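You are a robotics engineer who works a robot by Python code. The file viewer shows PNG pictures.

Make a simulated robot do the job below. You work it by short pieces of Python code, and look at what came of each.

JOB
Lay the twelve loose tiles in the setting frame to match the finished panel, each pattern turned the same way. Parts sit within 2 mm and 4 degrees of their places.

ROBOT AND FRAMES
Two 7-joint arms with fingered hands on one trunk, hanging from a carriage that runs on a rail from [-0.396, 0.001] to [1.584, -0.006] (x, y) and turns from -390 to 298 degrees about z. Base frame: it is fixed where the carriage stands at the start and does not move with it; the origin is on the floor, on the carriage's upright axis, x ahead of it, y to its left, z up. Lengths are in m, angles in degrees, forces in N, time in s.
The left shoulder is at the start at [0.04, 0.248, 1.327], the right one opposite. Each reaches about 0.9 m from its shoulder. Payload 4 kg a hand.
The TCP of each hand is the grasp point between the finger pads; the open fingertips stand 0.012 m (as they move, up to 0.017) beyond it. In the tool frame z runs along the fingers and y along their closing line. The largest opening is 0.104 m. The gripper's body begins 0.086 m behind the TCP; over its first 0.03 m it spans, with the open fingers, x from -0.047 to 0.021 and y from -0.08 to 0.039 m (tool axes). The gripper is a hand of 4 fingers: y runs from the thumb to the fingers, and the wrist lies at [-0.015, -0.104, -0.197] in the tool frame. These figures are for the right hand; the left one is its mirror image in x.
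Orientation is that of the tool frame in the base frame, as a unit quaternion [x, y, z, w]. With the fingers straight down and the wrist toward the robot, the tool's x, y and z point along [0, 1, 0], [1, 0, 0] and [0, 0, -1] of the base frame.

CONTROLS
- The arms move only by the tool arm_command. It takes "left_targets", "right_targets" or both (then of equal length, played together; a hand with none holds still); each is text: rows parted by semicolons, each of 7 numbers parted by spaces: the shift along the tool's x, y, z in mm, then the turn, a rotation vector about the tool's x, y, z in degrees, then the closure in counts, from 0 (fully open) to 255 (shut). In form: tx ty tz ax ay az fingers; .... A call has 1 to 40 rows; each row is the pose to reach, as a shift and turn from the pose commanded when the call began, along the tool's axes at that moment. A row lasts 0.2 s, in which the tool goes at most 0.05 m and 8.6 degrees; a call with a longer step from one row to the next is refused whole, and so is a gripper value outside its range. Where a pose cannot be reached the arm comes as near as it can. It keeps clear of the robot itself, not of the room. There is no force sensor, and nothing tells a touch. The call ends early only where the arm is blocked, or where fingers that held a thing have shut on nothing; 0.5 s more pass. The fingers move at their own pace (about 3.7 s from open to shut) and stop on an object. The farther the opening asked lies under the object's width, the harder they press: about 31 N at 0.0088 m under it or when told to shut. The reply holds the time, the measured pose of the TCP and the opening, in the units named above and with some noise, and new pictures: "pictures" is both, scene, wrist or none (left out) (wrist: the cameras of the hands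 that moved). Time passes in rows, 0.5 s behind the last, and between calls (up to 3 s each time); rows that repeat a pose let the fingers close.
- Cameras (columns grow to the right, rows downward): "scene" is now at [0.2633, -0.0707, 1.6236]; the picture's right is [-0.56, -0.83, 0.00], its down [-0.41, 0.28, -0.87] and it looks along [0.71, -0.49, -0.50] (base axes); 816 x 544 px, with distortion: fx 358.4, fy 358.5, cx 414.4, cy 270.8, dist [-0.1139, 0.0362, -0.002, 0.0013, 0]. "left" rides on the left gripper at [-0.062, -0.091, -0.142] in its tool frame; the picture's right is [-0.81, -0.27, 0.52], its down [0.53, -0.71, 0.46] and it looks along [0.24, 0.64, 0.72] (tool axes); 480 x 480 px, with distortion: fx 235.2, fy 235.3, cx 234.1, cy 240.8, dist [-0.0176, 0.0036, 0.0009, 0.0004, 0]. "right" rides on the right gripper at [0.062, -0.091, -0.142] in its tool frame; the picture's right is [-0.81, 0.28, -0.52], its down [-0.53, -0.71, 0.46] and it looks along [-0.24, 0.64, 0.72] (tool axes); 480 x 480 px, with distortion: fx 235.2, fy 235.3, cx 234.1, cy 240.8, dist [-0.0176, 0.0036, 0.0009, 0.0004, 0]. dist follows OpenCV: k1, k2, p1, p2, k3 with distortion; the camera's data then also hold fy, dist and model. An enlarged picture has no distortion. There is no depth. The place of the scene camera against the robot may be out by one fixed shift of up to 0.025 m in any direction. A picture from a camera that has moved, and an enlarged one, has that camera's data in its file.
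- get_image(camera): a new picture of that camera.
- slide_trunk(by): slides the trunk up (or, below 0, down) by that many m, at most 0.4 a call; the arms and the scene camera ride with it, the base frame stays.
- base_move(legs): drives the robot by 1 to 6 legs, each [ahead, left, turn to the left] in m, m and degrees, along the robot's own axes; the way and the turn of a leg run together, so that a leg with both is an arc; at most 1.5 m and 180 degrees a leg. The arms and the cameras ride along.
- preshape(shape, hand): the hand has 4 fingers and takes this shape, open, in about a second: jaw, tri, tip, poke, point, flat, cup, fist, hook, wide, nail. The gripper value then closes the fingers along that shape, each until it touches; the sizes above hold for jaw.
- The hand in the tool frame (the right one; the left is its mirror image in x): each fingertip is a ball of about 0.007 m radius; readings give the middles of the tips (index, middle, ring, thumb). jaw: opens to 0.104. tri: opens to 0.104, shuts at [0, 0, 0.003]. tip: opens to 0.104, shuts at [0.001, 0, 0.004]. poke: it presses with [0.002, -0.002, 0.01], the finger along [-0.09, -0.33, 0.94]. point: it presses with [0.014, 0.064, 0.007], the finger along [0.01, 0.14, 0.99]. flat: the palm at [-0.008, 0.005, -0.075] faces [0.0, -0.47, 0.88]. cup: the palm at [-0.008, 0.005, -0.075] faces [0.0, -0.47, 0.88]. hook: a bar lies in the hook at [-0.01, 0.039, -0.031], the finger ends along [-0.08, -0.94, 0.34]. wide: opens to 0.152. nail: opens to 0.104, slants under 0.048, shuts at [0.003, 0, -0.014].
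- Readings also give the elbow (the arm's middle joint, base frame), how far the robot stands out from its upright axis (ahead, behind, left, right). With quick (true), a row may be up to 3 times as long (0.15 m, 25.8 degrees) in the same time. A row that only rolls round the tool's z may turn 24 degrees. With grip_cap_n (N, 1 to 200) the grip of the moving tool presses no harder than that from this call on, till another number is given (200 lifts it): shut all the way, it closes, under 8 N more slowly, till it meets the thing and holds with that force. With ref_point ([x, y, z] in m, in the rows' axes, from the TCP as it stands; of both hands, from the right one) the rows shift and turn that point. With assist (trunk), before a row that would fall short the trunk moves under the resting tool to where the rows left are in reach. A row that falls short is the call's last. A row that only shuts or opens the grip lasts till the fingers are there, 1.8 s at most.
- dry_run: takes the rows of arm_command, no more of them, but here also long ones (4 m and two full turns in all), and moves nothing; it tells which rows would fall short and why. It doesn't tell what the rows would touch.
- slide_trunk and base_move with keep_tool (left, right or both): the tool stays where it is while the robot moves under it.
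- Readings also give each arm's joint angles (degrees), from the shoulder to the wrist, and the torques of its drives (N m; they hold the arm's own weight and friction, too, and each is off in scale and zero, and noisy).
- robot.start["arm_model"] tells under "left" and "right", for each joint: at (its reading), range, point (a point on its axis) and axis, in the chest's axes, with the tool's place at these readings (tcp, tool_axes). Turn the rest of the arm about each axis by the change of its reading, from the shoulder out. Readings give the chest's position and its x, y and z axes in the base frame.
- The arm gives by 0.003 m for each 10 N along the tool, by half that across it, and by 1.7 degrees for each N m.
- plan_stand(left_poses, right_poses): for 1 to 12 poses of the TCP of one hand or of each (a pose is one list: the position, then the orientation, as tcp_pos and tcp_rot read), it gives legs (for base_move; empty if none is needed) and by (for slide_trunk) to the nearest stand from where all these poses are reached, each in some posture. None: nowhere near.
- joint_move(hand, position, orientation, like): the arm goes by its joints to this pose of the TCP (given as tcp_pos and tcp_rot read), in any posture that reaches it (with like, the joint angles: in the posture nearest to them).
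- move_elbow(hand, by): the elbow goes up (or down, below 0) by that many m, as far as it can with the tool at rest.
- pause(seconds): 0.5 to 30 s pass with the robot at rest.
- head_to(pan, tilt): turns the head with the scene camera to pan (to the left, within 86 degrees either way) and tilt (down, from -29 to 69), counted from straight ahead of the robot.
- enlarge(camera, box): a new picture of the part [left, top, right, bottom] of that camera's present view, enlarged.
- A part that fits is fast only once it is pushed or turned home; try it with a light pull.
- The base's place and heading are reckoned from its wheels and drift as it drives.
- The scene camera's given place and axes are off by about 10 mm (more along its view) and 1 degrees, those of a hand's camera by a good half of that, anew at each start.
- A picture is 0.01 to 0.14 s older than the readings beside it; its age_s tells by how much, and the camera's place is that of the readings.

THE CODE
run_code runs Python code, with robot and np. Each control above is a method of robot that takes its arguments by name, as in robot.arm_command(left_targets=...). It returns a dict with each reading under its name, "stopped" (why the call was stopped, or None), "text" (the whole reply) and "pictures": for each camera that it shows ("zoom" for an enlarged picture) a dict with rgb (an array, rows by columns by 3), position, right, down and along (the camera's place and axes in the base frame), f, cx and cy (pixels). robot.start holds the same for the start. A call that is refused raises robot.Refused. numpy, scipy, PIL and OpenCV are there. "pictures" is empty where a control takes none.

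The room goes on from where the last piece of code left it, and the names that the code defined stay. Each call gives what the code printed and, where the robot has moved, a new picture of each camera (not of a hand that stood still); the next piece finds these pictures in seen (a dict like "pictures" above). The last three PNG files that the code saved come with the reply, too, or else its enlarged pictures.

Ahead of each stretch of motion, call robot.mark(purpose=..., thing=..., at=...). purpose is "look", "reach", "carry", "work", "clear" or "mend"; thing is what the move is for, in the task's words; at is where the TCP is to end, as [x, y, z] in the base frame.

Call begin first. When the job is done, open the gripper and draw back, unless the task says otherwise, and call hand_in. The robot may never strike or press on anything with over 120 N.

Request:
begin()

```text
The code runs in /workdir/runs/start0.
clock: 0.0
left_tcp_pos: [0.4835, -0.0865, 1.1873]
left_tcp_rot: [0.707, 0.707, -0.001, -0.001]
left_grip_width: 0.1035
left_shape: jaw
left_fingertips: [[-0.0054, 0.0577, 0.0026], [0.0103, 0.0592, 0.004], [0.0282, 0.0599, -0.0003], [-0.0004, -0.0585, 0.0016]]
left_joint angles: [82.9, 8.7, -74.9, 102.7, 47.9, -103.5, 82.7]
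left_joint torques: [17.73, -0.04, 5.33, -0.1, -0.51, 0.11, 0.07]
left_elbow: [0.3663, 0.2676, 1.2942]
right_tcp_pos: [0.3689, -0.524, 1.1169]
right_tcp_rot: [0.708, 0.707, 0.0, 0.0]
right_grip_width: 0.1036
right_shape: jaw
right_fingertips: [[0.0058, 0.0578, 0.0031], [-0.0108, 0.0589, 0.0037], [-0.0282, 0.0594, 0.0004], [0.0003, -0.0595, 0.0013]]
right_joint angles: [0.1, 146.7, -48.2, 125.1, 50.0, 11.6, 74.8]
right_joint torques: [9.26, 14.54, 4.24, -4.55, 0.14, 0.12, 0.08]
right_elbow: [0.0577, -0.4465, 1.5862]
trunk travel left (down, up): [-0.609, 0.154]
robot x, y, heading: [0.0039, -0.001, 0.2]
stands out: [0.56, 0.094, 0.331, 0.589]
chest position: [0.0006, -0.001, 1.3264]
chest axes: [[1.0, 0.0, 0.0], [0.0, 1.0, 0.0], [0.0, 0.0, 1.0]]
head pan, tilt: [-34.4, 30.0]
at 0 s; pictures: scene, right, left
```

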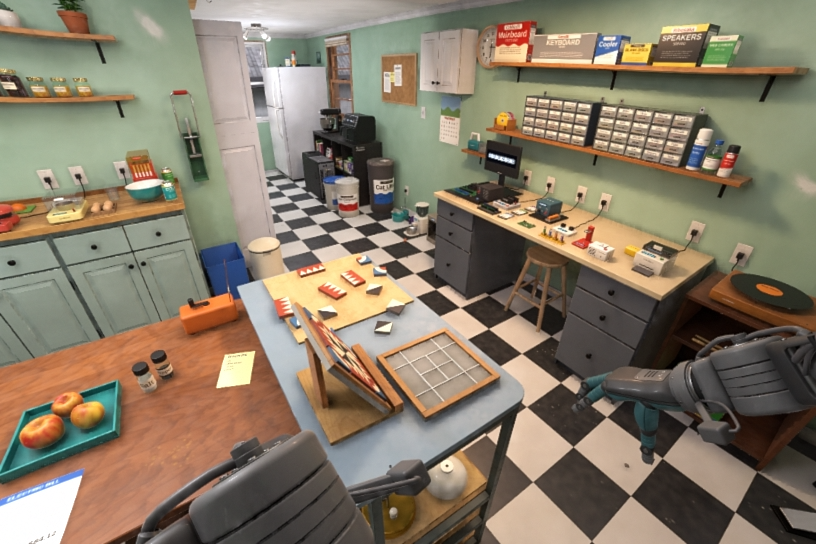

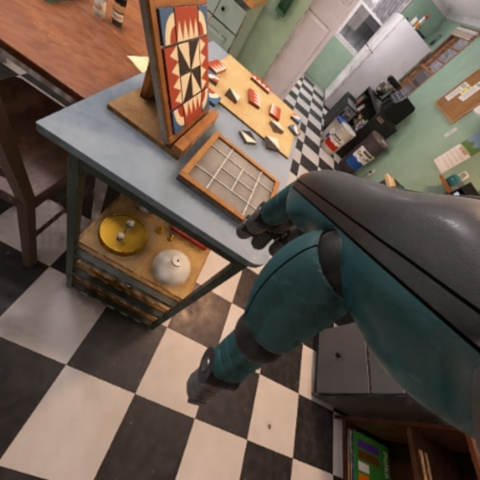

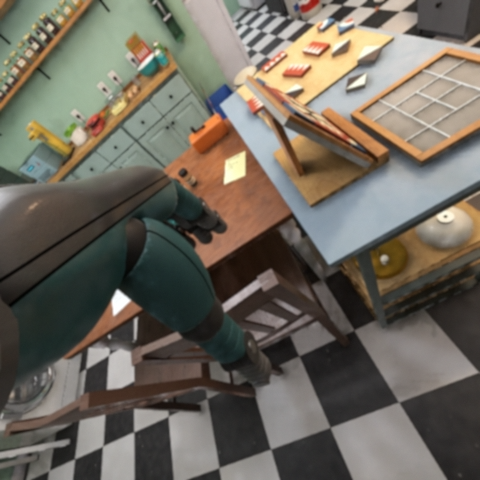

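```python
import json
print(robot.start.keys())
print(robot.start['arm_model'])
for k,p in robot.start['pictures'].items():
    print(k,{a:b for a,b in p.items() if a!='rgb'})
r=robot.enlarge(camera='scene',box=[230,230,530,450])
print(r['text'])
print({a:b for a,b in r['pictures']['zoom'].items() if a!='rgb'}, r['pictures']['zoom']['rgb'].shape)
r=robot.enlarge(camera='right',box=[130,0,310,180])
```

```text
dict_keys(['stopped', 'text', 'clock', 'left_tcp_pos', 'left_tcp_rot', 'left_grip_width', 'left_shape', 'left_fingertips', 'left_joint angles', 'left_joint torques', 'left_elbow', 'right_tcp_pos', 'right_tcp_rot', 'right_grip_width', 'right_shape', 'right_fingertips', 'right_joint angles', 'right_joint torques', 'right_elbow', 'trunk travel left (down, up)', 'robot x, y, heading', 'stands out', 'chest position', 'chest axes', 'head pan, tilt', 'pictures', 'arm_model'])
{'left': {'at': [82.86, 8.72, -74.88, 102.67, 47.89, -103.54, 82.68], 'range': [[-66.0, 170.0], [-23.0, 147.0], [-147.0, 147.0], [2.0, 144.0], [-164.0, 164.0], [-115.0, 115.0], [-172.0, 172.0]], 'point': [[0.04, 0.1765, 0.0], [0.04, 0.2483, 0.0], [0.1355, 0.263, -0.0119], [0.3637, 0.2681, -0.0325], [0.3896, 0.1578, -0.0051], [0.3796, -0.0727, 0.0574], [0.4127, -0.0727, 0.0135]], 'axis': [[0.0, -1.0, 0.0], [0.1244, 0.0, 0.9922], [-0.9808, -0.1517, 0.1229], [-0.0808, -0.2578, -0.9628], [0.0418, 0.9643, -0.2617], [-0.793, -0.1273, -0.5958], [-0.6007, 0.0003, 0.7994]], 'slides': [False, False, False, False, False, False, False], 'tcp': [0.4838, -0.0878, -0.1399], 'tool_axes': [[0.0002, 1.0, -0.0002], [1.0, -0.0002, -0.0013], [-0.0013, -0.0002, -1.0]]}, 'right': {'at': [0.14, 146.67, -48.23, 125.05, 50.03, 11.63, 74.83], 'range': [[-66.0, 170.0], [-23.0, 147.0], [-147.0, 147.0], [2.0, 144.0], [-164.0, 164.0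], [-115.0, 115.0], [-172.0, 172.0]], 'point': [[0.04, -0.1765, 0.0], [0.04, -0.2483, 0.0], [0.0398, -0.3017, 0.0814], [0.0599, -0.4457, 0.2586], [0.1332, -0.4924, 0.1808], [0.264, -0.539, -0.0137], [0.2971, -0.539, -0.0577]], 'axis': [[0.0, -1.0, 0.0], [-1.0, 0.0, -0.0024], [-0.002, -0.5494, 0.8355], [0.745, 0.5566, 0.3678], [0.5473, -0.1946, -0.814], [0.7709, -0.2614, 0.5808], [0.6017, 0.0, -0.7987]], 'slides': [False, False, False, False, False, False, False], 'tcp': [0.3684, -0.524, -0.211], 'tool_axes': [[-0.0002, 1.0, -0.0001], [1.0, 0.0002, -0.0001], [-0.0001, -0.0001, -1.0]]}}
scene {'position': array([ 0.2633, -0.0707,  1.6236]), 'right': array([-0.5643, -0.8255,  0.    ]), 'down': array([-0.4131,  0.2824, -0.8658]), 'along': array([ 0.7147, -0.4886, -0.5004]), 'f': 358.4, 'cx': 414.4, 'cy': 270.8, 'fy': 358.5, 'dist': array([-0.1139,  0.0362, -0.002 ,  0.0013,  0.    ]), 'model': 'radial', 'age_s': 0.026}
right {'position': array([ 0.2787, -0.4601,  1.2563]), 'right': array([ 0.2759, -0.8106,  0.5167]), 'down': array([-0.7135, -0.5329, -0.4549]), 'along': array([ 0.6441, -0.2431, -0.7253]), 'f': 235.2, 'cx': 234.1, 'cy': 240.8, 'fy': 235.3, 'dist': array([-0.0176,  0.0036,  0.0009,  0.0004,  0.    ]), 'model': 'radial', 'age_s': 0.019}
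left {'position': array([ 0.3931, -0.1515,  1.331 ]), 'right': array([-0.2769, -0.811 , -0.5154]), 'down': array([-0.7137,  0.5327, -0.4548]), 'along': array([ 0.6434,  0.2419, -0.7263]), 'f': 235.2, 'cx': 234.1, 'cy': 240.8, 'fy': 235.3, 'dist': array([-0.0176,  0.0036,  0.0009,  0.0004,  0.    ]), 'model': 'radial', 'age_s': 0.036}
2.33 times; it has an f, cx and cy of its own
{'position': array([ 0.2633, -0.0707,  1.6236]), 'right': array([-0.5643, -0.8255,  0.    ]), 'down': array([-0.4131,  0.2824, -0.8658]), 'along': array([ 0.7147, -0.4886, -0.5004]), 'f': 835.6, 'cx': 496.3, 'cy': 97.6, 'age_s': 0.026} (542, 816, 3)
at 0 s; pictures: 002_zoom.png, 003_zoom.png
```

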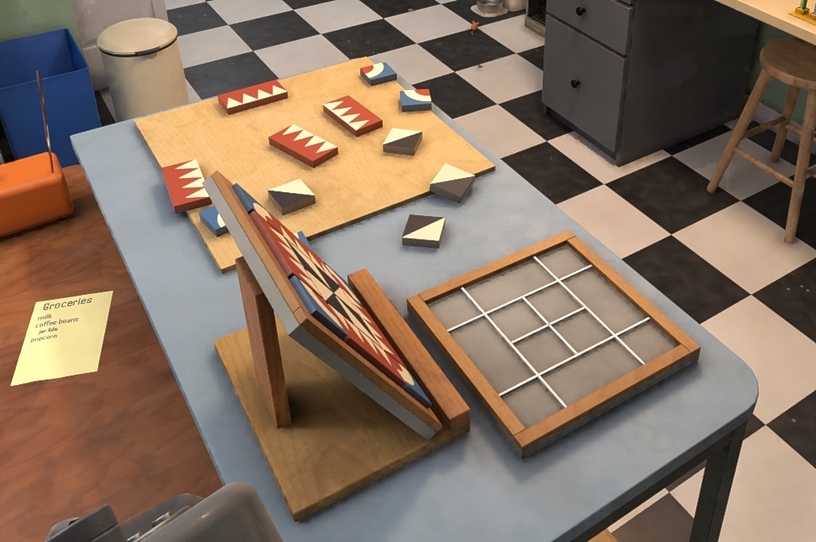

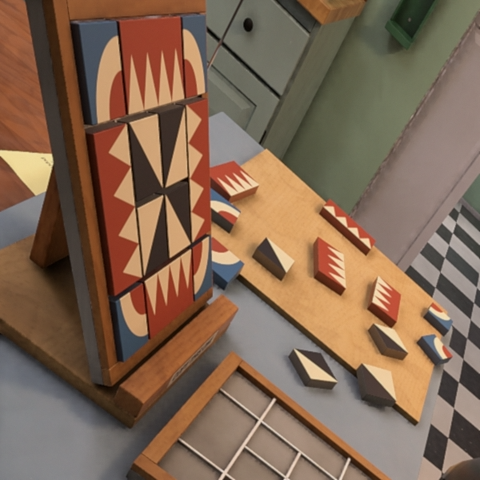

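```python
import cv2, numpy as np
from PIL import Image
from scipy.spatial.transform import Rotation as Rot
np.set_printoptions(precision=4,suppress=True,linewidth=160)
PICS={}
def zoom(cam,box,name=None):
    p=robot.enlarge(camera=cam,box=[int(b) for b in box])['pictures']['zoom']
    if name: PICS[name]=p
    return p
def ray(p,uv):
    uv=np.atleast_2d(np.array(uv,float))
    K=np.array([[p['f'],0,p['cx']],[0,p.get('fy',p['f']),p['cy']],[0,0,1]])
    d=p.get('dist',None)
    n=cv2.undistortPoints(uv.reshape(-1,1,2),K,None if d is None else np.array(d,float)).reshape(-1,2)
    v=n[:,:1]*p['right']+n[:,1:]*p['down']+p['along']
    return v/np.linalg.norm(v,axis=1,keepdims=True)
def onz(p,uv,z):
    v=ray(p,uv); t=(z-p['position'][2])/v[:,2]
    return p['position']+v*t[:,None]
def proj(p,P):
    P=np.atleast_2d(np.array(P,float))-p['position']
    c=np.stack([P@p['right'],P@p['down'],P@p['along']],1)
    x=c[:,0]/c[:,2];y=c[:,1]/c[:,2]
    d=p.get('dist',None)
    if d is not None:
        r2=x*x+y*y;k=1+d[0]*r2+d[1]*r2**2+d[4]*r2**3
        x,y=x*k+2*d[2]*x*y+d[3]*(r2+2*x*x), y*k+d[2]*(r2+2*y*y)+2*d[3]*x*y
    return np.stack([p['f']*x+p['cx'],p.get('fy',p['f'])*y+p['cy']],1)
def tri(obs):
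    A=np.zeros((3,3));b=np.zeros(3)
    for p,uv in obs:
        v=ray(p,uv)[0];M=np.eye(3)-np.outer(v,v);A+=M;b+=M@p['position']
    X=np.linalg.solve(A,b)
    return X,[np.round(proj(p,X)[0]-uv,1) for p,uv in obs]
def save(p,name,s=1):
    im=p['rgb'] if isinstance(p,dict) else p
    if s!=1: im=cv2.resize(im,None,fx=s,fy=s,interpolation=cv2.INTER_CUBIC)
    Image.fromarray(im).save(name)
a=zoom('scene',[360,315,520,425],'s0_frame');save(a,'a.png')
b=zoom('right',[170,120,290,240],'r0_frame');save(b,'b.png',2)
c=zoom('left',[340,35,480,175],'l0_frame');save(c,'c.png',2)
```

```text
at 0 s; pictures: a.png, b.png, c.png
```

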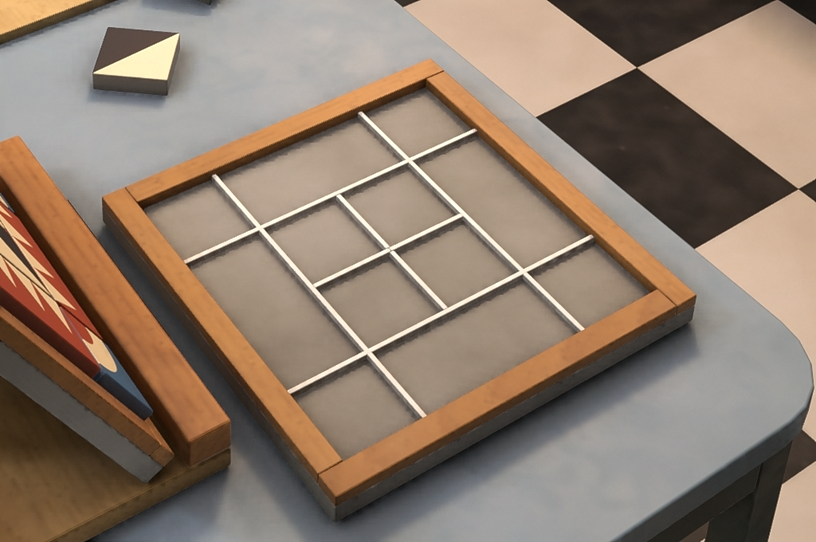

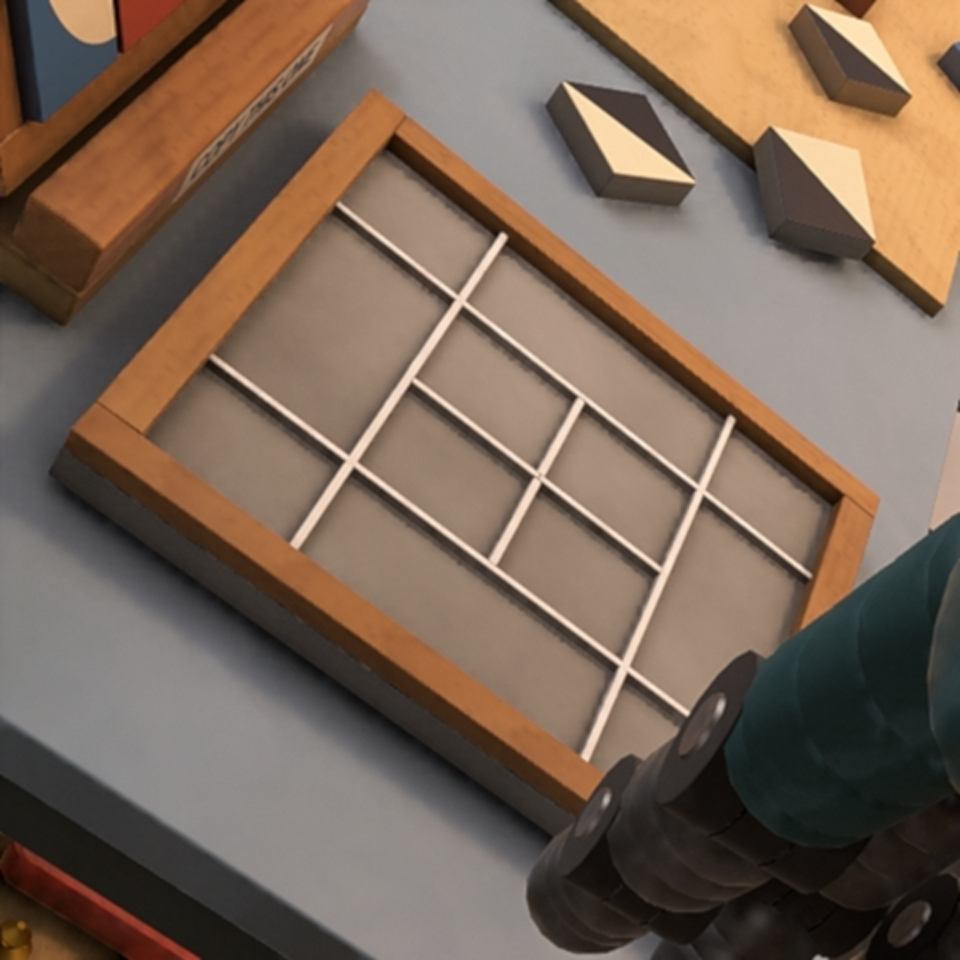

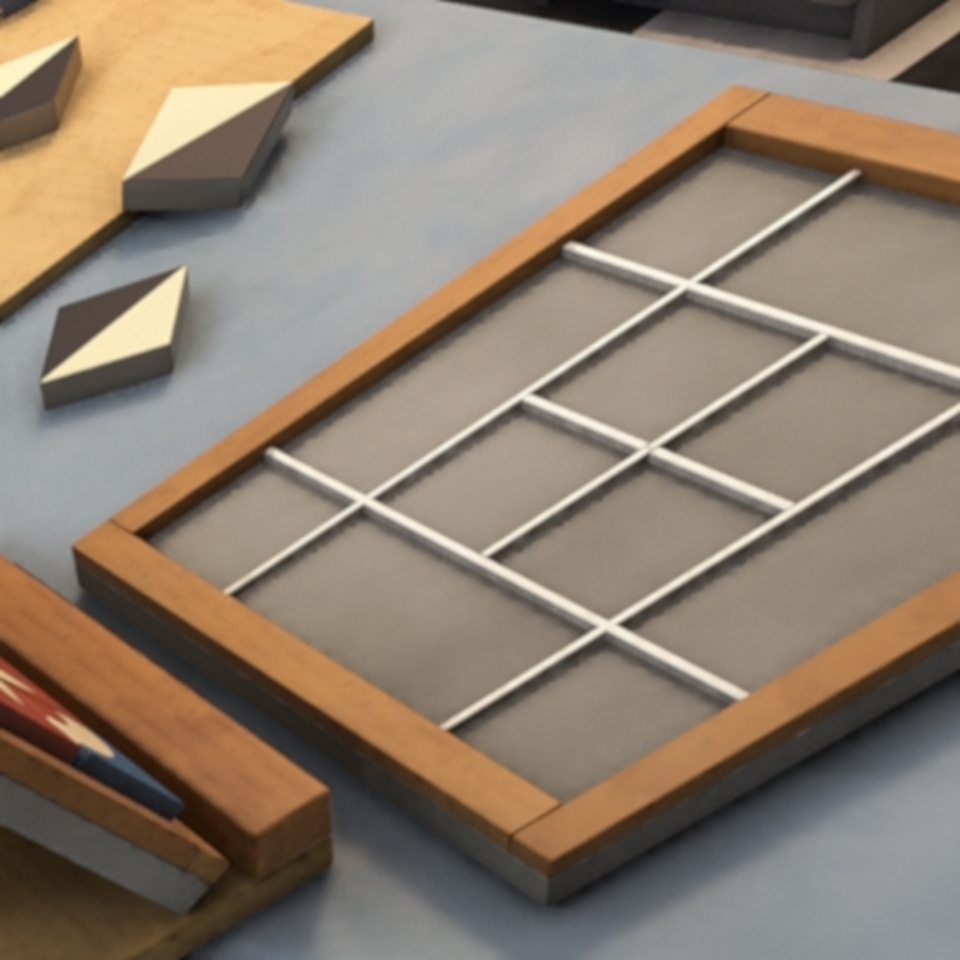

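```python
S=dict(A=(260,228),B=(409,160),C=(524,269),D=(368,351),O=(390,249))
Rr=dict(A=(461,298),B=(699,489),C=(625,665),D=(351,460),O=(540,476))
L=dict(A=(366,498),B=(688,284),D=(607,625),O=(649,448))
for k in S:
    o=[(a,np.array(S[k])),(b,np.array(Rr[k])/2-.25)]
    if k in L:o.append((c,np.array(L[k])/2-.25))
    print(k,tri(o))
    if k in L: print('  hands',tri(o[1:]))
d=zoom('scene',[260,245,420,352],'s0_tiles');save(d,'a.png',1.5)
e=zoom('right',[120,0,260,140],'r0_panel');save(e,'b.png',2)
f=zoom('right',[195,50,305,160],'r0_tiles');save(f,'c.png',2)
```

```text
A (array([ 0.8773, -0.4853,  0.8797]), [array([16.3, 18.4]), array([13.8, -6.2]), array([-19.8,   5.7])])
  hands (array([ 0.8508, -0.4807,  0.8919]), [array([ 6.2, -4.6]), array([0.3, 8.3])])
B (array([ 0.8748, -0.5955,  0.8784]), [array([13.9, 18. ]), array([14.1, -6.3]), array([-21.1,   7.2])])
  hands (array([ 0.8494, -0.5866,  0.8899]), [array([ 6.7, -4.7]), array([-0.5, 10. ])])
C (array([ 0.784 , -0.5985,  0.8614]), [array([-3.6, 16. ]), array([13.2, -4.2])])
D (array([ 0.7651, -0.4814,  0.8817]), [array([16.7, 19.2]), array([14.7, -8.4]), array([-20.1,   6.3])])
  hands (array([ 0.7465, -0.4781,  0.8909]), [array([ 7.5, -5.3]), array([0.4, 9.8])])
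O (array([ 0.8204, -0.5388,  0.8796]), [array([15.1, 18.4]), array([13.9, -7.1]), array([-20.6,   6.2])])
  hands (array([ 0.7986, -0.5329,  0.8899]), [array([ 6.7, -4.7]), array([-0.1,  9.4])])
at 0 s; pictures: a.png, b.png, c.png
```

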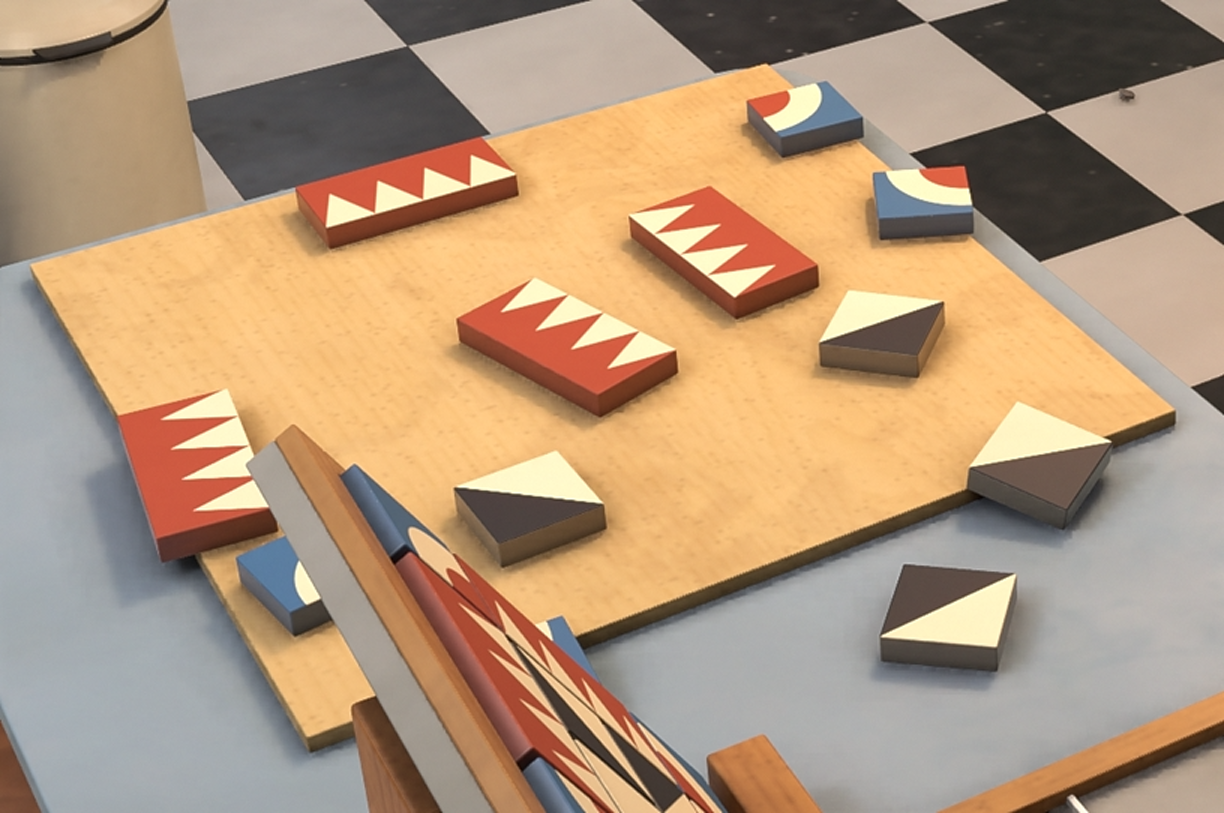

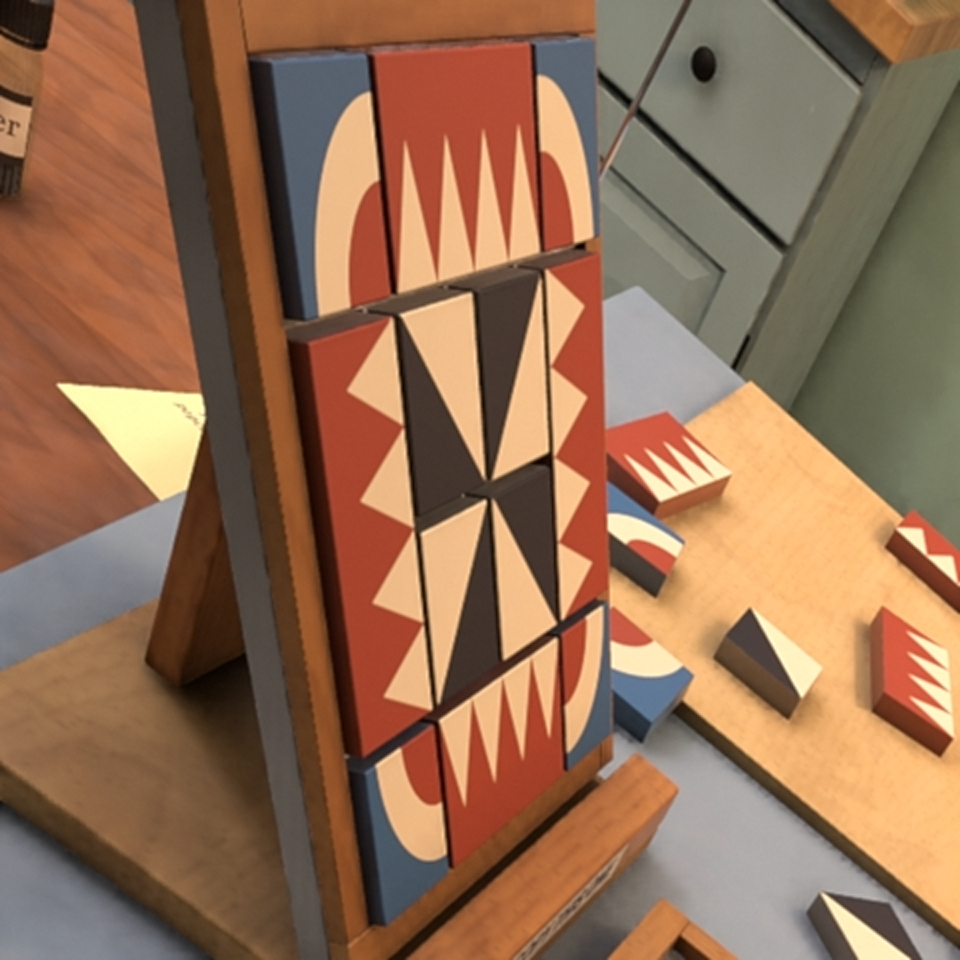

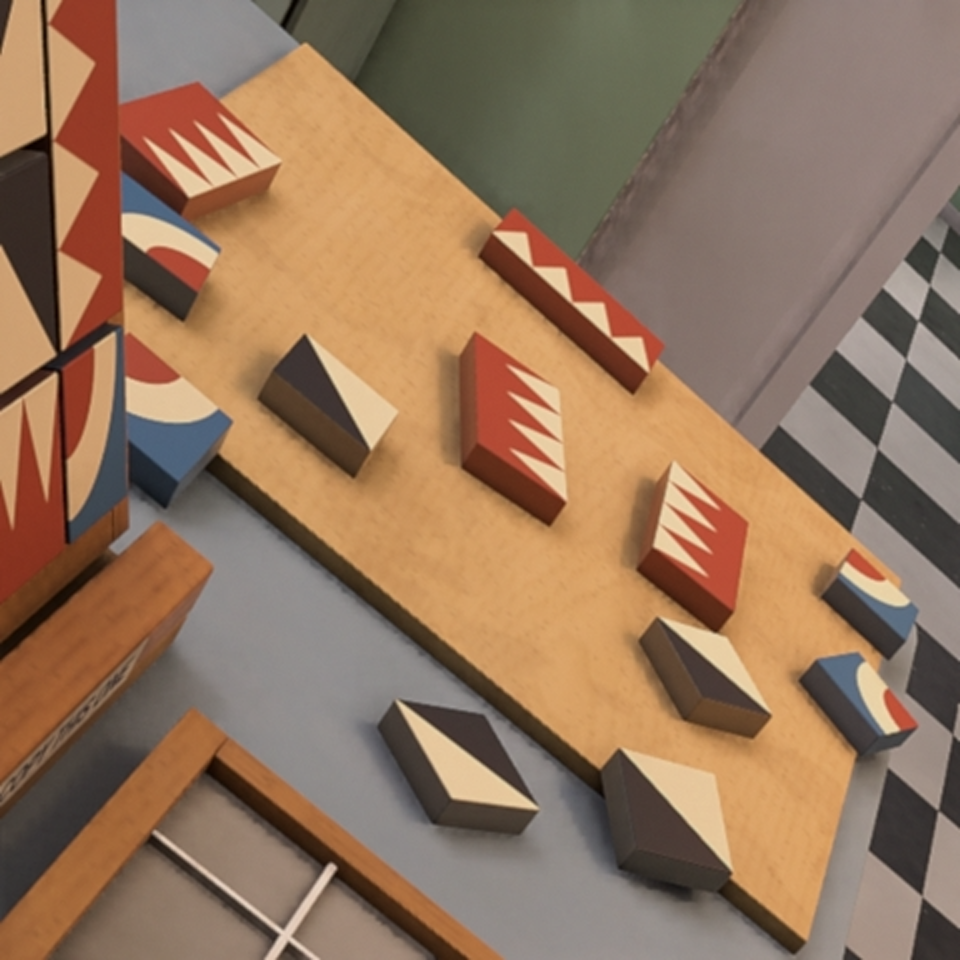

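```python
for z in (0.86,0.88):
    P={k:onz(a,S[k],z)[0] for k in S}
    print(z,P,[np.linalg.norm(P[i]-P[j]) for i,j in ('AB','BC','CD','DA')])
T0={'R1':[(296,188),(482,137),(517,175),(328,228)],'R2':[(629,216),(711,186),(819,267),(737,299)],
'R3':[(457,320),(535,278),(677,350),(600,395)],'R4':[(118,415),(226,389),(270,508),(158,540)],
'B1':[(747,101),(826,82),(863,118),(783,135)],'B2':[(873,172),(965,166),(973,209),(879,215)],
'K1':[(849,290),(944,302),(919,355),(820,342)],'K2':[(454,489),(557,450),(605,504),(499,544)],
'K3':[(1018,402),(1111,442),(1066,506),(968,467)],'K4':[(904,564),(1016,574),(998,647),(880,637)]}
for k,v in T0.items():
    Q=onz(d,np.array(v)/1.5,0.88)
    print(k,Q.mean(0),[round(np.linalg.norm(Q[i]-Q[i-1])*1000,1) for i in range(4)],np.degrees(np.arctan2(*(Q[1]-Q[0])[[1,0]])))
print('board',onz(d,np.array([(32,264),(767,64),(1175,410),(308,738)])/1.5,0.87))
AM=robot.start['arm_model']
def fk(hand,q,full=False):
    m=AM[hand];R=np.eye(3);t=np.zeros(3);pts=[];axs=[]
    for i in range(7):
        ax=np.array(m['axis'][i]);ax=ax/np.linalg.norm(ax);p=np.array(m['point'][i])
        pts.append(R@p+t);axs.append(R@ax)
        Ri=cv2.Rodrigues(ax*np.radians(q[i]-m['at'][i]))[0]
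        t=R@(p-Ri@p)+t;R=R@Ri
    P=R@np.array(m['tcp'])+t;Rt=R@np.array(m['tool_axes']).T
    return (P,Rt,np.array(pts),np.array(axs)) if full else (P,Rt)
for h in ('left','right'):
    print(fk(h,np.zeros(7),True))
g=zoom('left',[220,60,400,240],'l0_easel');save(g,'a.png',2)
h_=zoom('scene',[260,290,440,450],'s0_easel');save(h_,'b.png',1.5)
```

```text
0.86 {'A': array([ 0.9122, -0.4967,  0.86  ]), 'B': array([ 0.9083, -0.6115,  0.86  ]), 'C': array([ 0.7933, -0.6098,  0.86  ]), 'D': array([ 0.7961, -0.4939,  0.86  ]), 'O': array([ 0.8523, -0.5528,  0.86  ])} [np.float64(0.11480368278076067), np.float64(0.11499689946976328), np.float64(0.116012772091833), np.float64(0.11612628483518216)]
0.88 {'A': array([ 0.8952, -0.4856,  0.88  ]), 'B': array([ 0.8914, -0.5973,  0.88  ]), 'C': array([ 0.7795, -0.5957,  0.88  ]), 'D': array([ 0.7822, -0.4828,  0.88  ]), 'O': array([ 0.8369, -0.5402,  0.88  ])} [np.float64(0.11179677647429749), np.float64(0.11198493248522268), np.float64(0.11297419765254971), np.float64(0.11308473730152102)]
R1 [ 1.5835 -0.4444  0.88  ] [np.float64(53.4), np.float64(109.0), np.float64(54.0), np.float64(108.4)] -91.1747503251154
R2 [ 1.4233 -0.5631  0.88  ] [np.float64(112.1), np.float64(52.3), np.float64(112.5), np.float64(50.7)] -84.7305674925281
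R3 [ 1.3837 -0.4553  0.88  ] [np.float64(110.9), np.float64(52.1), np.float64(111.3), np.float64(51.3)] -71.94733931068778
R4 [ 1.3809 -0.264   0.88  ] [np.float64(113.1), np.float64(51.2), np.float64(110.7), np.float64(50.3)] -98.15218287860034
B1 [ 1.5343 -0.6704  0.88  ] [np.float64(50.1), np.float64(50.7), np.float64(53.3), np.float64(49.2)] -95.4768457959476
B2 [ 1.4102 -0.6801  0.88  ] [np.float64(48.9), np.float64(52.3), np.float64(49.3), np.float64(52.0)] -116.72370692673324
K1 [ 1.3026 -0.5956  0.88  ] [np.float64(50.9), np.float64(52.4), np.float64(51.0), np.float64(53.1)] -137.3957528699161
K2 [ 1.2636 -0.3857  0.88  ] [np.float64(52.0), np.float64(52.5), np.float64(53.2), np.float64(52.4)] -87.60976310397629
K3 [ 1.1574 -0.6016  0.88  ] [np.float64(58.3), np.float64(57.7), np.float64(55.0), np.float64(56.9)] -160.40137418316763
K4 [ 1.0828 -0.508   0.88  ] [np.float64(51.5), np.float64(51.5), np.float64(50.9), np.float64(52.2)] -132.43016240961742
board [[ 1.6287 -0.2488  0.87  ]
 [ 1.6173 -0.6863  0.87  ]
 [ 1.1631 -0.6835  0.87  ]
 [ 1.1693 -0.2475  0.87  ]]
(array([ 0.0048,  0.2332, -0.8963]), array([[-0.0001,  0.7988, -0.6017],
       [ 1.    ,  0.0001,  0.    ],
       [ 0.0001, -0.6017, -0.7988]]), array([[ 0.04  ,  0.1765,  0.    ],
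       [ 0.04  ,  0.2483,  0.    ],
       [ 0.0401,  0.2482, -0.0974],
       [ 0.0708,  0.2482, -0.3245],
       [ 0.0401,  0.2482, -0.4369],
       [ 0.04  ,  0.2482, -0.6759],
       [ 0.04  ,  0.2483, -0.7309]]), array([[ 0.    , -1.    ,  0.    ],
       [ 1.    ,  0.    , -0.0001],
       [ 0.    , -0.0001,  1.    ],
       [-0.    , -1.    , -0.0001],
       [-0.    , -0.0001,  1.    ],
       [ 0.    , -1.    , -0.    ],
       [-0.0002, -0.0001,  1.    ]]))
(array([ 0.0047, -0.2334, -0.8964]), array([[-0.    ,  0.7986, -0.6018],
       [ 1.    ,  0.    ,  0.    ],
       [ 0.    , -0.6018, -0.7986]]), array([[ 0.04  , -0.1765,  0.    ],
       [ 0.04  , -0.2483,  0.    ],
       [ 0.04  , -0.2484, -0.0974],
       [ 0.0708, -0.2484, -0.3245],
       [ 0.0401, -0.2484, -0.437 ],
       [ 0.04  , -0.2485, -0.676 ],
       [ 0.04  , -0.2484, -0.7311]]), array([[ 0.    , -1.    ,  0.    ],
       [-1.    ,  0.    ,  0.    ],
       [-0.    , -0.    , -1.    ],
       [ 0.    , -1.    ,  0.    ],
       [-0.    , -0.0001, -1.    ],
       [ 0.0001, -1.    ,  0.0001],
       [-0.    , -0.    , -1.    ]]))
at 0 s; pictures: a.png, b.png
```

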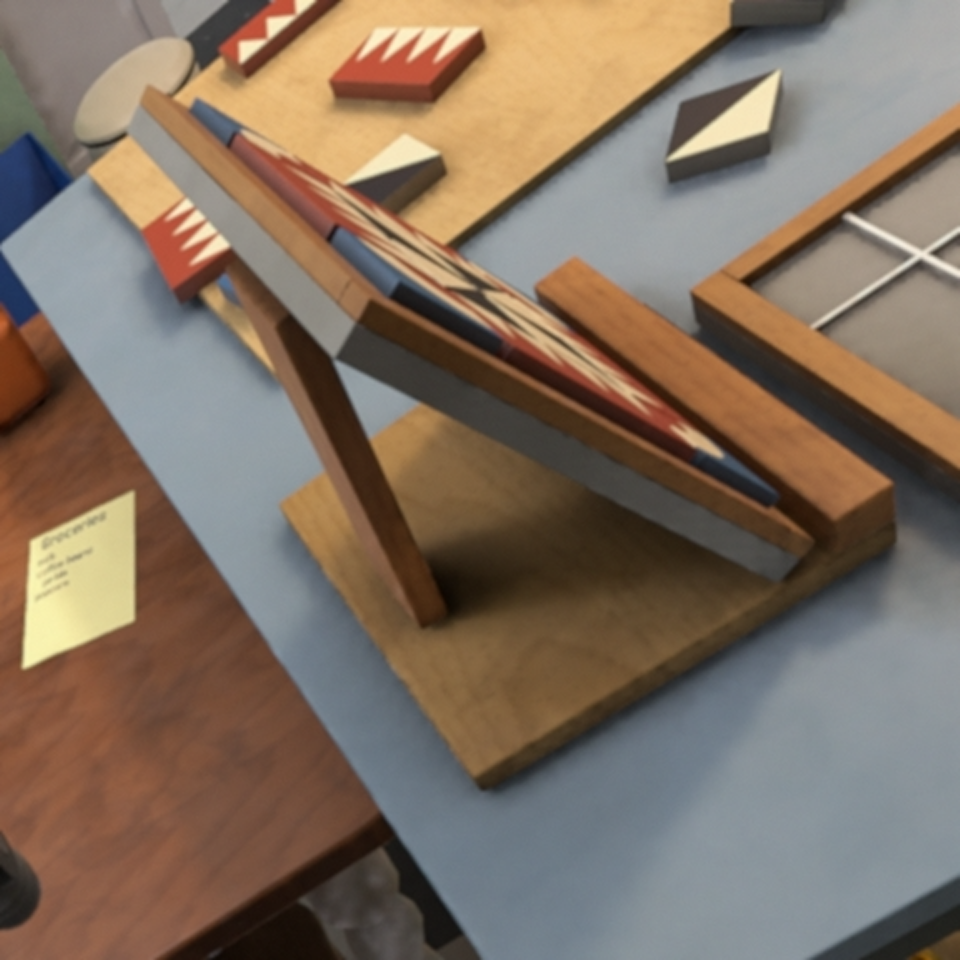

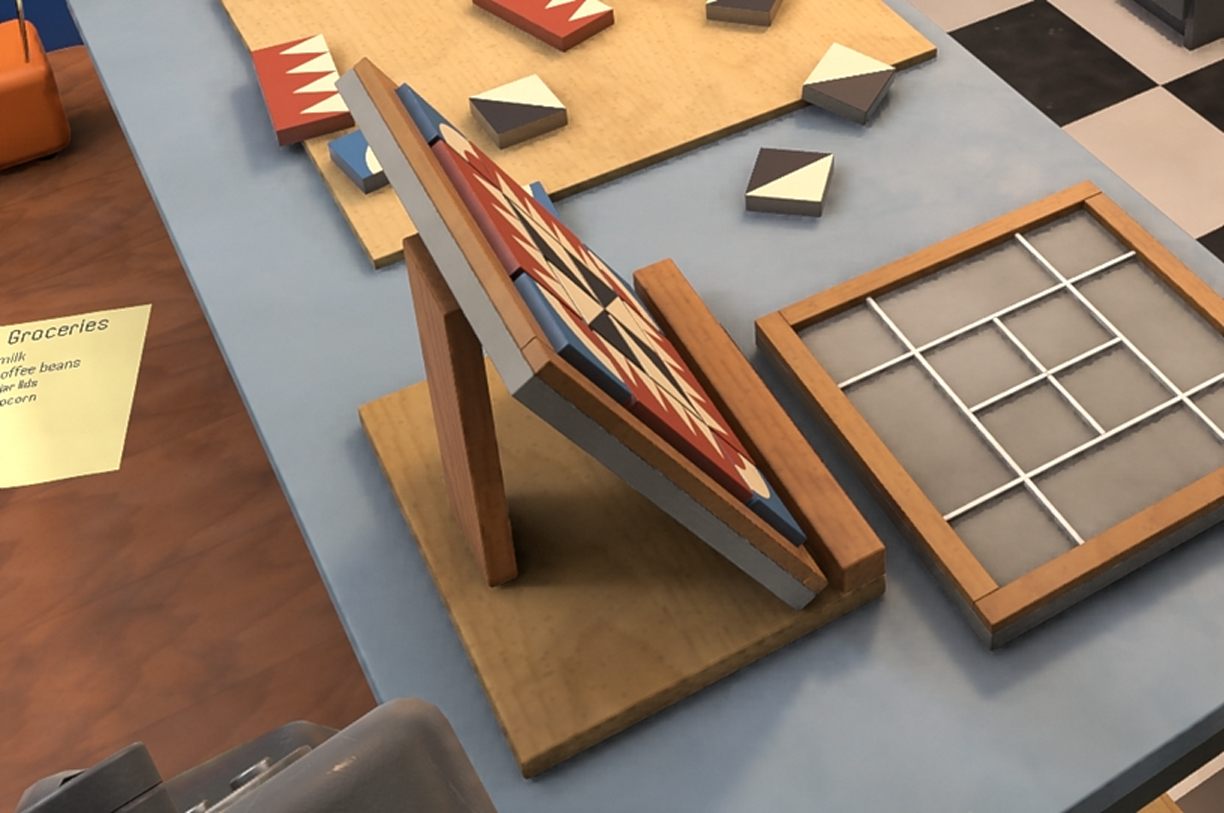

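```python
for nm,u,v in [('top near',(366,305),(556,355)),('top far',(147,86),(364,58)),('back near',(337,356),(514,396)),('bottom near',(813,543),(826,583)),('ledge near',(893,484),(885,549)),('ledge far',(577,257),(669,259)),('foot',(482,790),(526,779))]:
    print(nm,tri([(g,np.array(u)/2),(h_,np.array(v)/1.5)]))
def Rz(a): return Rot.from_euler('z',a,degrees=True).as_matrix()
def Rdown(yaw):  # yaw = heading of tool y
    y=np.array([np.cos(np.radians(yaw)),np.sin(np.radians(yaw)),0]);z=np.array([0,0,-1.])
    return np.stack([np.cross(y,z),y,z],1)
def ik_all(hand,P,R,sw=np.arange(-180,180,10)):
    """P,R in chest axes -> list of (q, margin, elbow)"""
    s=1 if hand=='left' else -1
    P0,R0,pts,axs=FK0[hand]
    W=P+R@R0.T@(pts[5]-P0);Sh=pts[1];v=W-Sh;D=np.linalg.norm(v)
    u=pts[3]-Sh;w=pts[5]-pts[3];lu=np.linalg.norm(u);lw=np.linalg.norm(w)
    cs=(D*D-lu*lu-lw*lw)/(2*lu*lw)
    if abs(cs)>1:return []
    q4=np.degrees(np.arccos(cs)+np.arccos(u@w/lu/lw))
    R4=cv2.Rodrigues(axs[3]*np.radians(q4))[0];v0=u+R4@w
    def fr(a,b):
        a=a/np.linalg.norm(a);b=b-a*(a@b);b/=np.linalg.norm(b);return np.stack([a,b,np.cross(a,b)],1)
    F0=fr(v0,u);F1=fr(v,np.array([0,0,-1.]));out=[];rg=np.array(AM[hand]['range'])
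    for t in sw:
        c_,s_=np.cos(np.radians(t)),np.sin(np.radians(t))
        Rs=F1@np.array([[1,0,0],[0,c_,-s_],[0,s_,c_]])@F0.T
        e=Rot.from_matrix(Rs).as_euler('YXZ',degrees=True)
        Rw=(Rs@R4).T@R@R0.T
        f=Rot.from_matrix(Rw).as_euler('ZYZ',degrees=True)
        wr=lambda x:(x+180)%360-180
        for e_ in (e,wr(np.array([e[0]+180,180-e[1],e[2]+180]))):
          for f_ in (f,wr(np.array([f[0]+180,-f[1],f[2]+180]))):
            q=np.array([-e_[0],s*e_[1],s*e_[2],q4,s*f_[0],-f_[1],s*f_[2]])
            m=min((q-rg[:,0]).min(),(rg[:,1]-q).min())
            if m>0: out.append((q,m,Sh+Rs@u,t))
    return out
FK0={h:fk(h,np.zeros(7),True) for h in ('left','right')}
for h in ('left','right'):
    P,R=fk(h,AM[h]['at']);o=ik_all(h,P,R)
    for q,m,e,t in o[::3]: print(h,t,q.round(0),round(m),np.abs(fk(h,q)[0]-P).max().round(4))
```

```text
top near (array([ 0.85  , -0.2592,  1.0427]), [array([-3.9,  3.6]), array([ 4.9, -2.4])])
top far (array([ 1.1279, -0.2642,  1.0502]), [array([-4.8,  5.4]), array([ 7.5, -3.2])])
back near (array([ 0.8443, -0.238 ,  1.0356]), [array([-6.6,  6.3]), array([ 8.7, -4.6])])
bottom near (array([ 0.7984, -0.3771,  0.8477]), [array([-14.8,   0.7]), array([14.2,  2.6])])
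ledge near (array([ 0.7739, -0.3985,  0.8826]), [array([-15.3,  -0.6]), array([13.4,  4.2])])
ledge far (array([ 1.1176, -0.4416,  0.814 ]), [array([-10.1,   4.7]), array([11.6, -1.6])])
foot (array([ 0.963 , -0.2351,  0.6011]), [array([-2. ,  3.1]), array([ 3.6, -4.8])])
left -180 [ 158.  -20. -140.  103.  127.  -31.   86.] 3 0.0002
left 60 [  71.    4.  -64.  103. -145.  111. -107.] 4 0.0001
left 80 [  86.    9.  -78.  103.   51. -101.   85.] 14 0.0001
left 90 [  94.   11.  -85.  103. -122.   95.  -91.] 20 0.0002
left 110 [ 111.   10. -100.  103.   71.  -81.   95.] 33 0.0001
left 120 [ 119.    8. -107.  103. -103.   74.  -82.] 31 0.0002
left 140 [ 133.    2. -120.  103.   90.  -59.   99.] 25 0.0002
left 150 [ 140.   -3. -126.  103.  -83.   52.  -81.] 20 0.0003
left 170 [ 152.  -13. -136.  103.  114.  -37.   93.] 10 0.0002
right -180 [ 164.   20.  131.  125.  -98.  -29. -127.] 6 0.0001
right -140 [ 17. 136. -51. 125. 133. -11. -17.] 11 0.0002
right -120 [ 40. 125. -61. 125. 100. -27.   7.] 19 0.0002
right -100 [ 73. 119. -81. 125.  88. -44.   9.] 19 0.0002
right -90 [  92.  119.  -94.  125.  -97.   52. -172.] 0 0.0001
right -70 [ 127.  123. -115.  125.   75.  -69.    4.] 19 0.0003
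right -50 [-28.  47.  53. 125.  66. -85.  -2.] 19 0.0002
right -40 [ 162.  139. -130.  125.   60.  -93.   -5.] 8 0.0002
right -20 [  -1.   29.   48.  125.   48. -107.  -15.] 8 0.0002
right -10 [   6.   23.   49.  125. -139.  113.  158.] 2 0.0001
right 80 [  80.  -14.   85.  125.  -47. -108. -102.] 7 0.0001
right 90 [ 89. -14.  92. 125. 127. 102.  72.] 9 0.0002
right 110 [ 108.  -11.  104.  125.  -64.  -87. -117.] 12 0.0001
right 120 [117.  -9. 110. 125. 111.  79.  60.] 14 0.0002
right 140 [ 133.   -1.  119.  125.  -78.  -63. -125.] 19 0.0001
right 150 [141.   4. 123. 125.  98.  54.  53.] 19 0.0002
right 170 [ 156.   14.  129.  125.  -92.  -37. -128.] 14 0.0001
at 0 s; pictures: none, as the robot has not moved
```

```python
TG={'Ffar':(0.752,-0.622),'Fnear':(0.755,-0.455),'Fx':(0.92,-0.46),'K4':(1.083,-0.508),'B4':(1.15,-0.35),'B3':(1.27,-0.29),'R4':(1.38,-0.264),'R3':(1.38,-.455),'B2':(1.41,-0.68),'B1':(1.534,-0.67),'R1':(1.583,-0.444)}
def study(hand,x0,hd,zc,br):
    print(hand,x0,hd,zc,'branch',br)
    for k,(x,y) in TG.items():
        s=''
        for yaw in range(-270,90,15):
            o=ik_all(hand,Rz(-hd)@(np.array([x-x0,y,0.88-zc])),Rz(-hd)@Rdown(yaw),np.arange(-180,180,15))
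            o=[m for q,m,e,t in o if q[5]*br>0 and q[1]<90]
            s+='.' if not o else str(min(9,int(max(o)/5)))
        print('%6s'%k,s[:6],s[6:12],s[12:18],s[18:])
print('       -270   -180   -90    0')
for args in [('left',0.92,-90,1.33,-1),('left',0.92,-90,1.33,1),('left',1.0,-125,1.40,-1),('left',1.0,-125,1.40,1),('right',1.33,-55,1.40,-1),('right',1.33,-55,1.40,1)]:
    study(*args)
```

```text
-270   -180   -90    0
left 0.92 -90 1.33 branch -1
  Ffar ...... ..0221 ...... ......
 Fnear ...234 566554 3210.. ......
    Fx 456899 998877 765532 1..133
    K4 456799 999877 776554 210.12
    B4 667876 654322 222333 102345
    B3 567776 554322 111112 210134
    R4 345665 555654 322222 222101
    R3 344567 899998 776677 542212
    B2 ...... .....6 899986 ......
    B1 ...... ...... ..44.. ......
    R1 ...... ..2799 999999 976664
left 0.92 -90 1.33 branch 1
  Ffar ...... ..0021 ...... ......
 Fnear ...234 435433 3210.. ......
    Fx 456899 755322 345543 332233
    K4 456799 986341 223554 433444
    B4 667876 65432. .02333 334455
    B3 567776 554322 1..012 233445
    R4 455665 555654 320..1 233334
    R3 455567 999975 421124 544444
    B2 ...... .....6 457776 ......
    B1 ...... ...... ..34.. ......
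    R1 ...... ..2799 756454 566664
left 1.0 -125 1.4 branch -1
  Ffar .....4 899998 764... ......
 Fnear 578999 999997 655422 1.....
    Fx 799999 876666 754220 013467
    K4 799999 876655 556432 101346
    B4 666554 432222 222332 345566
    B3 222233 341103 222221 223342
    R4 233212 441111 100..0 112132
    R3 544444 556544 333445 432345
    B2 ...... .37999 999999 7785..
    B1 ...... ....58 999999 984...
    R1 532214 555667 665556 666776
left 1.0 -125 1.4 branch 1
  Ffar .....4 854544 564... ......
 Fnear 578997 431123 555433 2.....
    Fx 799999 631..1 334444 455667
    K4 799999 87520. .13454 445566
    B4 666554 432222 222333 455566
    B3 222333 3411.3 221001 223342
    R4 243342 441111 240..0 001132
    R3 744444 556544 21..02 233447
    B2 ...... .37996 432456 8885..
    B1 ...... ....58 864568 984...
    R1 787545 675667 652102 356776
right 1.33 -55 1.4 branch -1
  Ffar ....79 999999 985... ......
 Fnear 466766 666566 676655 542234
    Fx 554433 555433 445665 544444
    K4 532211 345555 555667 666886
    B4 665554 233222 221123 444466
    B3 556655 443433 222222 333445
    R4 777665 443245 443333 344556
    R3 776532 012245 655566 789999
    B2 ...... .56779 999999 972...
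    B1 ...... ....67 899999 6.....
    R1 5..... 122445 679999 999986
right 1.33 -55 1.4 branch 1
  Ffar ....79 963343 785... ......
 Fnear 666766 320125 676678 655578
    Fx 554433 110..2 345665 544444
    K4 877655 55310. .24667 697998
    B4 665554 433221 121123 444466
    B3 556655 443433 222222 333445
    R4 777665 443345 443100 244556
    R3 777655 444443 31..14 689999
    B2 ...... .56754 433547 972...
    B1 ...... ....56 544627 6.....
    R1 5..... 123445 432113 369986
at 0 s; pictures: none, as the robot has not moved
```

```python
robot.mark(purpose='reach',thing='loose tiles',at=[1.08,-0.48,1.26])
r=robot.slide_trunk(by=0.075);print(r['stopped'])
r=robot.base_move(legs=[[1.0,0,0],[0,0,-70]]);print(r['text'])
```

```text
None
clock: 9.5
left_tcp_pos: [1.08, -0.4861, 1.2629]
left_tcp_rot: [0.983, 0.183, 0.001, -0.001]
left_grip_width: 0.1035
left_shape: jaw
left_fingertips: [[-0.0054, 0.0577, 0.0026], [0.0103, 0.0592, 0.004], [0.0282, 0.0599, -0.0003], [-0.0004, -0.0585, 0.0016]]
left_joint angles: [82.9, 8.7, -74.9, 102.6, 47.9, -103.6, 82.7]
left_joint torques: [17.36, 0.23, 5.22, 0.13, -0.58, 0.17, 0.09]
left_elbow: [1.3684, -0.2484, 1.3698]
right_tcp_pos: [0.6331, -0.535, 1.1912]
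right_tcp_rot: [0.983, 0.184, 0.001, 0.001]
right_grip_width: 0.1036
right_shape: jaw
right_fingertips: [[0.0058, 0.0578, 0.0031], [-0.0108, 0.0589, 0.0037], [-0.0282, 0.0594, 0.0004], [0.0003, -0.0595, 0.0013]]
right_joint angles: [0.3, 146.5, -48.3, 125.0, 49.8, 11.6, 75.0]
right_joint torques: [8.49, 15.03, 4.16, -4.44, 0.13, 0.17, 0.09]
right_elbow: [0.5949, -0.2174, 1.6622]
trunk travel left (down, up): [-0.684, 0.079]
robot x, y, heading: [0.9879, -0.0039, -69.0]
stands out: [0.56, 0.094, 0.33, 0.589]
chest position: [0.9885, -0.0026, 1.4016]
chest axes: [[0.3596, -0.9331, -0.0001], [0.9331, 0.3596, -0.0002], [0.0002, 0.0, 1.0]]
head pan, tilt: [-34.4, 30.0]
at 10 s; pictures: scene, right, left
```

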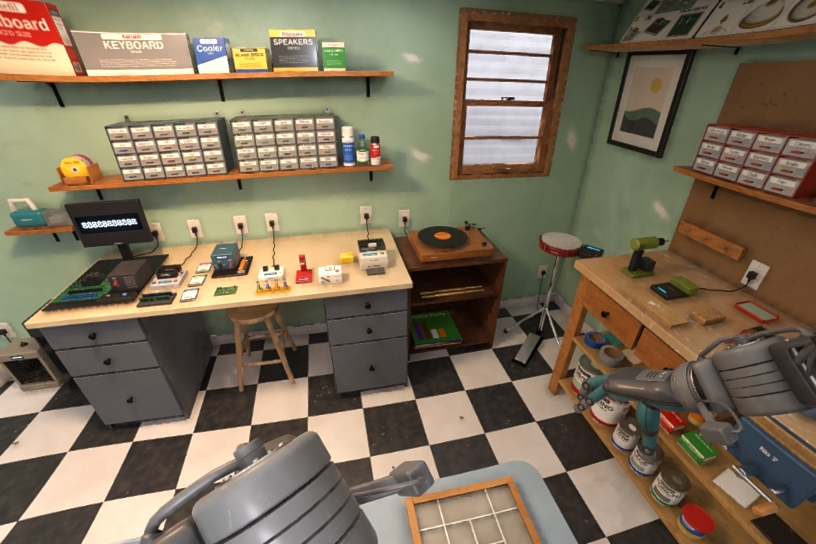

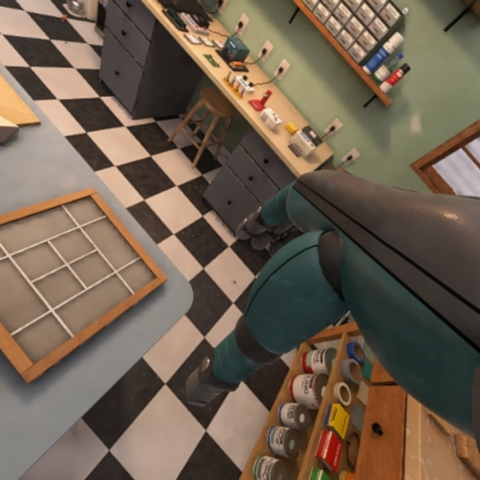

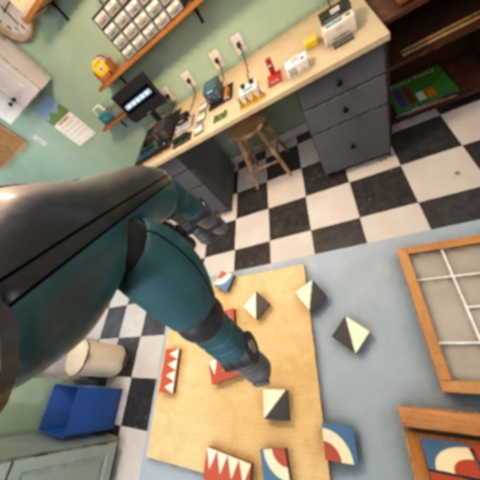

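```python
robot.mark(purpose='reach',thing='loose tiles',at=[1.08,-0.486,1.263])
r=robot.base_move(legs=[[0,0,-56]],keep_tool='left');print(r['stopped'])
robot.mark(purpose='look',thing='loose tiles and setting frame',at=[1.08,-0.486,1.263])
r=robot.head_to(pan=58,tilt=64);print(r['text'])
print({a:b for a,b in r['pictures']['scene'].items() if a!='rgb'})
```

```text
None
clock: 18.4
left_tcp_pos: [1.0841, -0.4854, 1.2616]
left_tcp_rot: [0.983, 0.184, 0.0, 0.001]
left_grip_width: 0.1035
left_shape: jaw
left_fingertips: [[-0.0054, 0.0577, 0.0026], [0.0103, 0.0592, 0.004], [0.0282, 0.0599, -0.0003], [-0.0004, -0.0585, 0.0016]]
left_joint angles: [79.4, 65.9, -67.8, 139.8, 60.6, -115.4, 105.7]
left_joint torques: [11.88, 2.29, 3.53, -1.65, -0.47, -0.15, 0.04]
left_elbow: [1.4048, -0.3908, 1.3886]
right_tcp_pos: [0.3629, -0.1435, 1.1905]
right_tcp_rot: [0.981, -0.195, 0.0, -0.001]
right_grip_width: 0.1036
right_shape: jaw
right_fingertips: [[0.0058, 0.0578, 0.0031], [-0.0108, 0.0589, 0.0037], [-0.0282, 0.0594, 0.0004], [0.0003, -0.0595, 0.0013]]
right_joint angles: [0.3, 146.1, -48.2, 125.0, 49.8, 11.2, 74.7]
right_joint torques: [9.17, 14.49, 4.2, -4.31, 0.18, 0.11, 0.05]
right_elbow: [0.5523, 0.1132, 1.6597]
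trunk travel left (down, up): [-0.686, 0.077]
robot x, y, heading: [0.9874, -0.0032, -112.6]
stands out: [0.467, 0.094, 0.602, 0.589]
chest position: [0.9877, -0.0032, 1.4041]
chest axes: [[-0.3833, -0.9236, 0.0], [0.9236, -0.3833, 0.0], [0.0, 0.0, 1.0]]
head pan, tilt: [58.0, 64.1]
{'position': array([ 0.9737, -0.2159,  1.6382]), 'right': array([-0.8143, -0.5805,  0.    ]), 'down': array([-0.5221,  0.7324, -0.4372]), 'along': array([ 0.2538, -0.356 , -0.8994]), 'f': 358.4, 'cx': 414.4, 'cy': 270.8, 'fy': 358.5, 'dist': array([-0.1139,  0.0362, -0.002 ,  0.0013,  0.    ]), 'model': 'radial', 'age_s': 0.023}
at 18 s; pictures: scene, right
```

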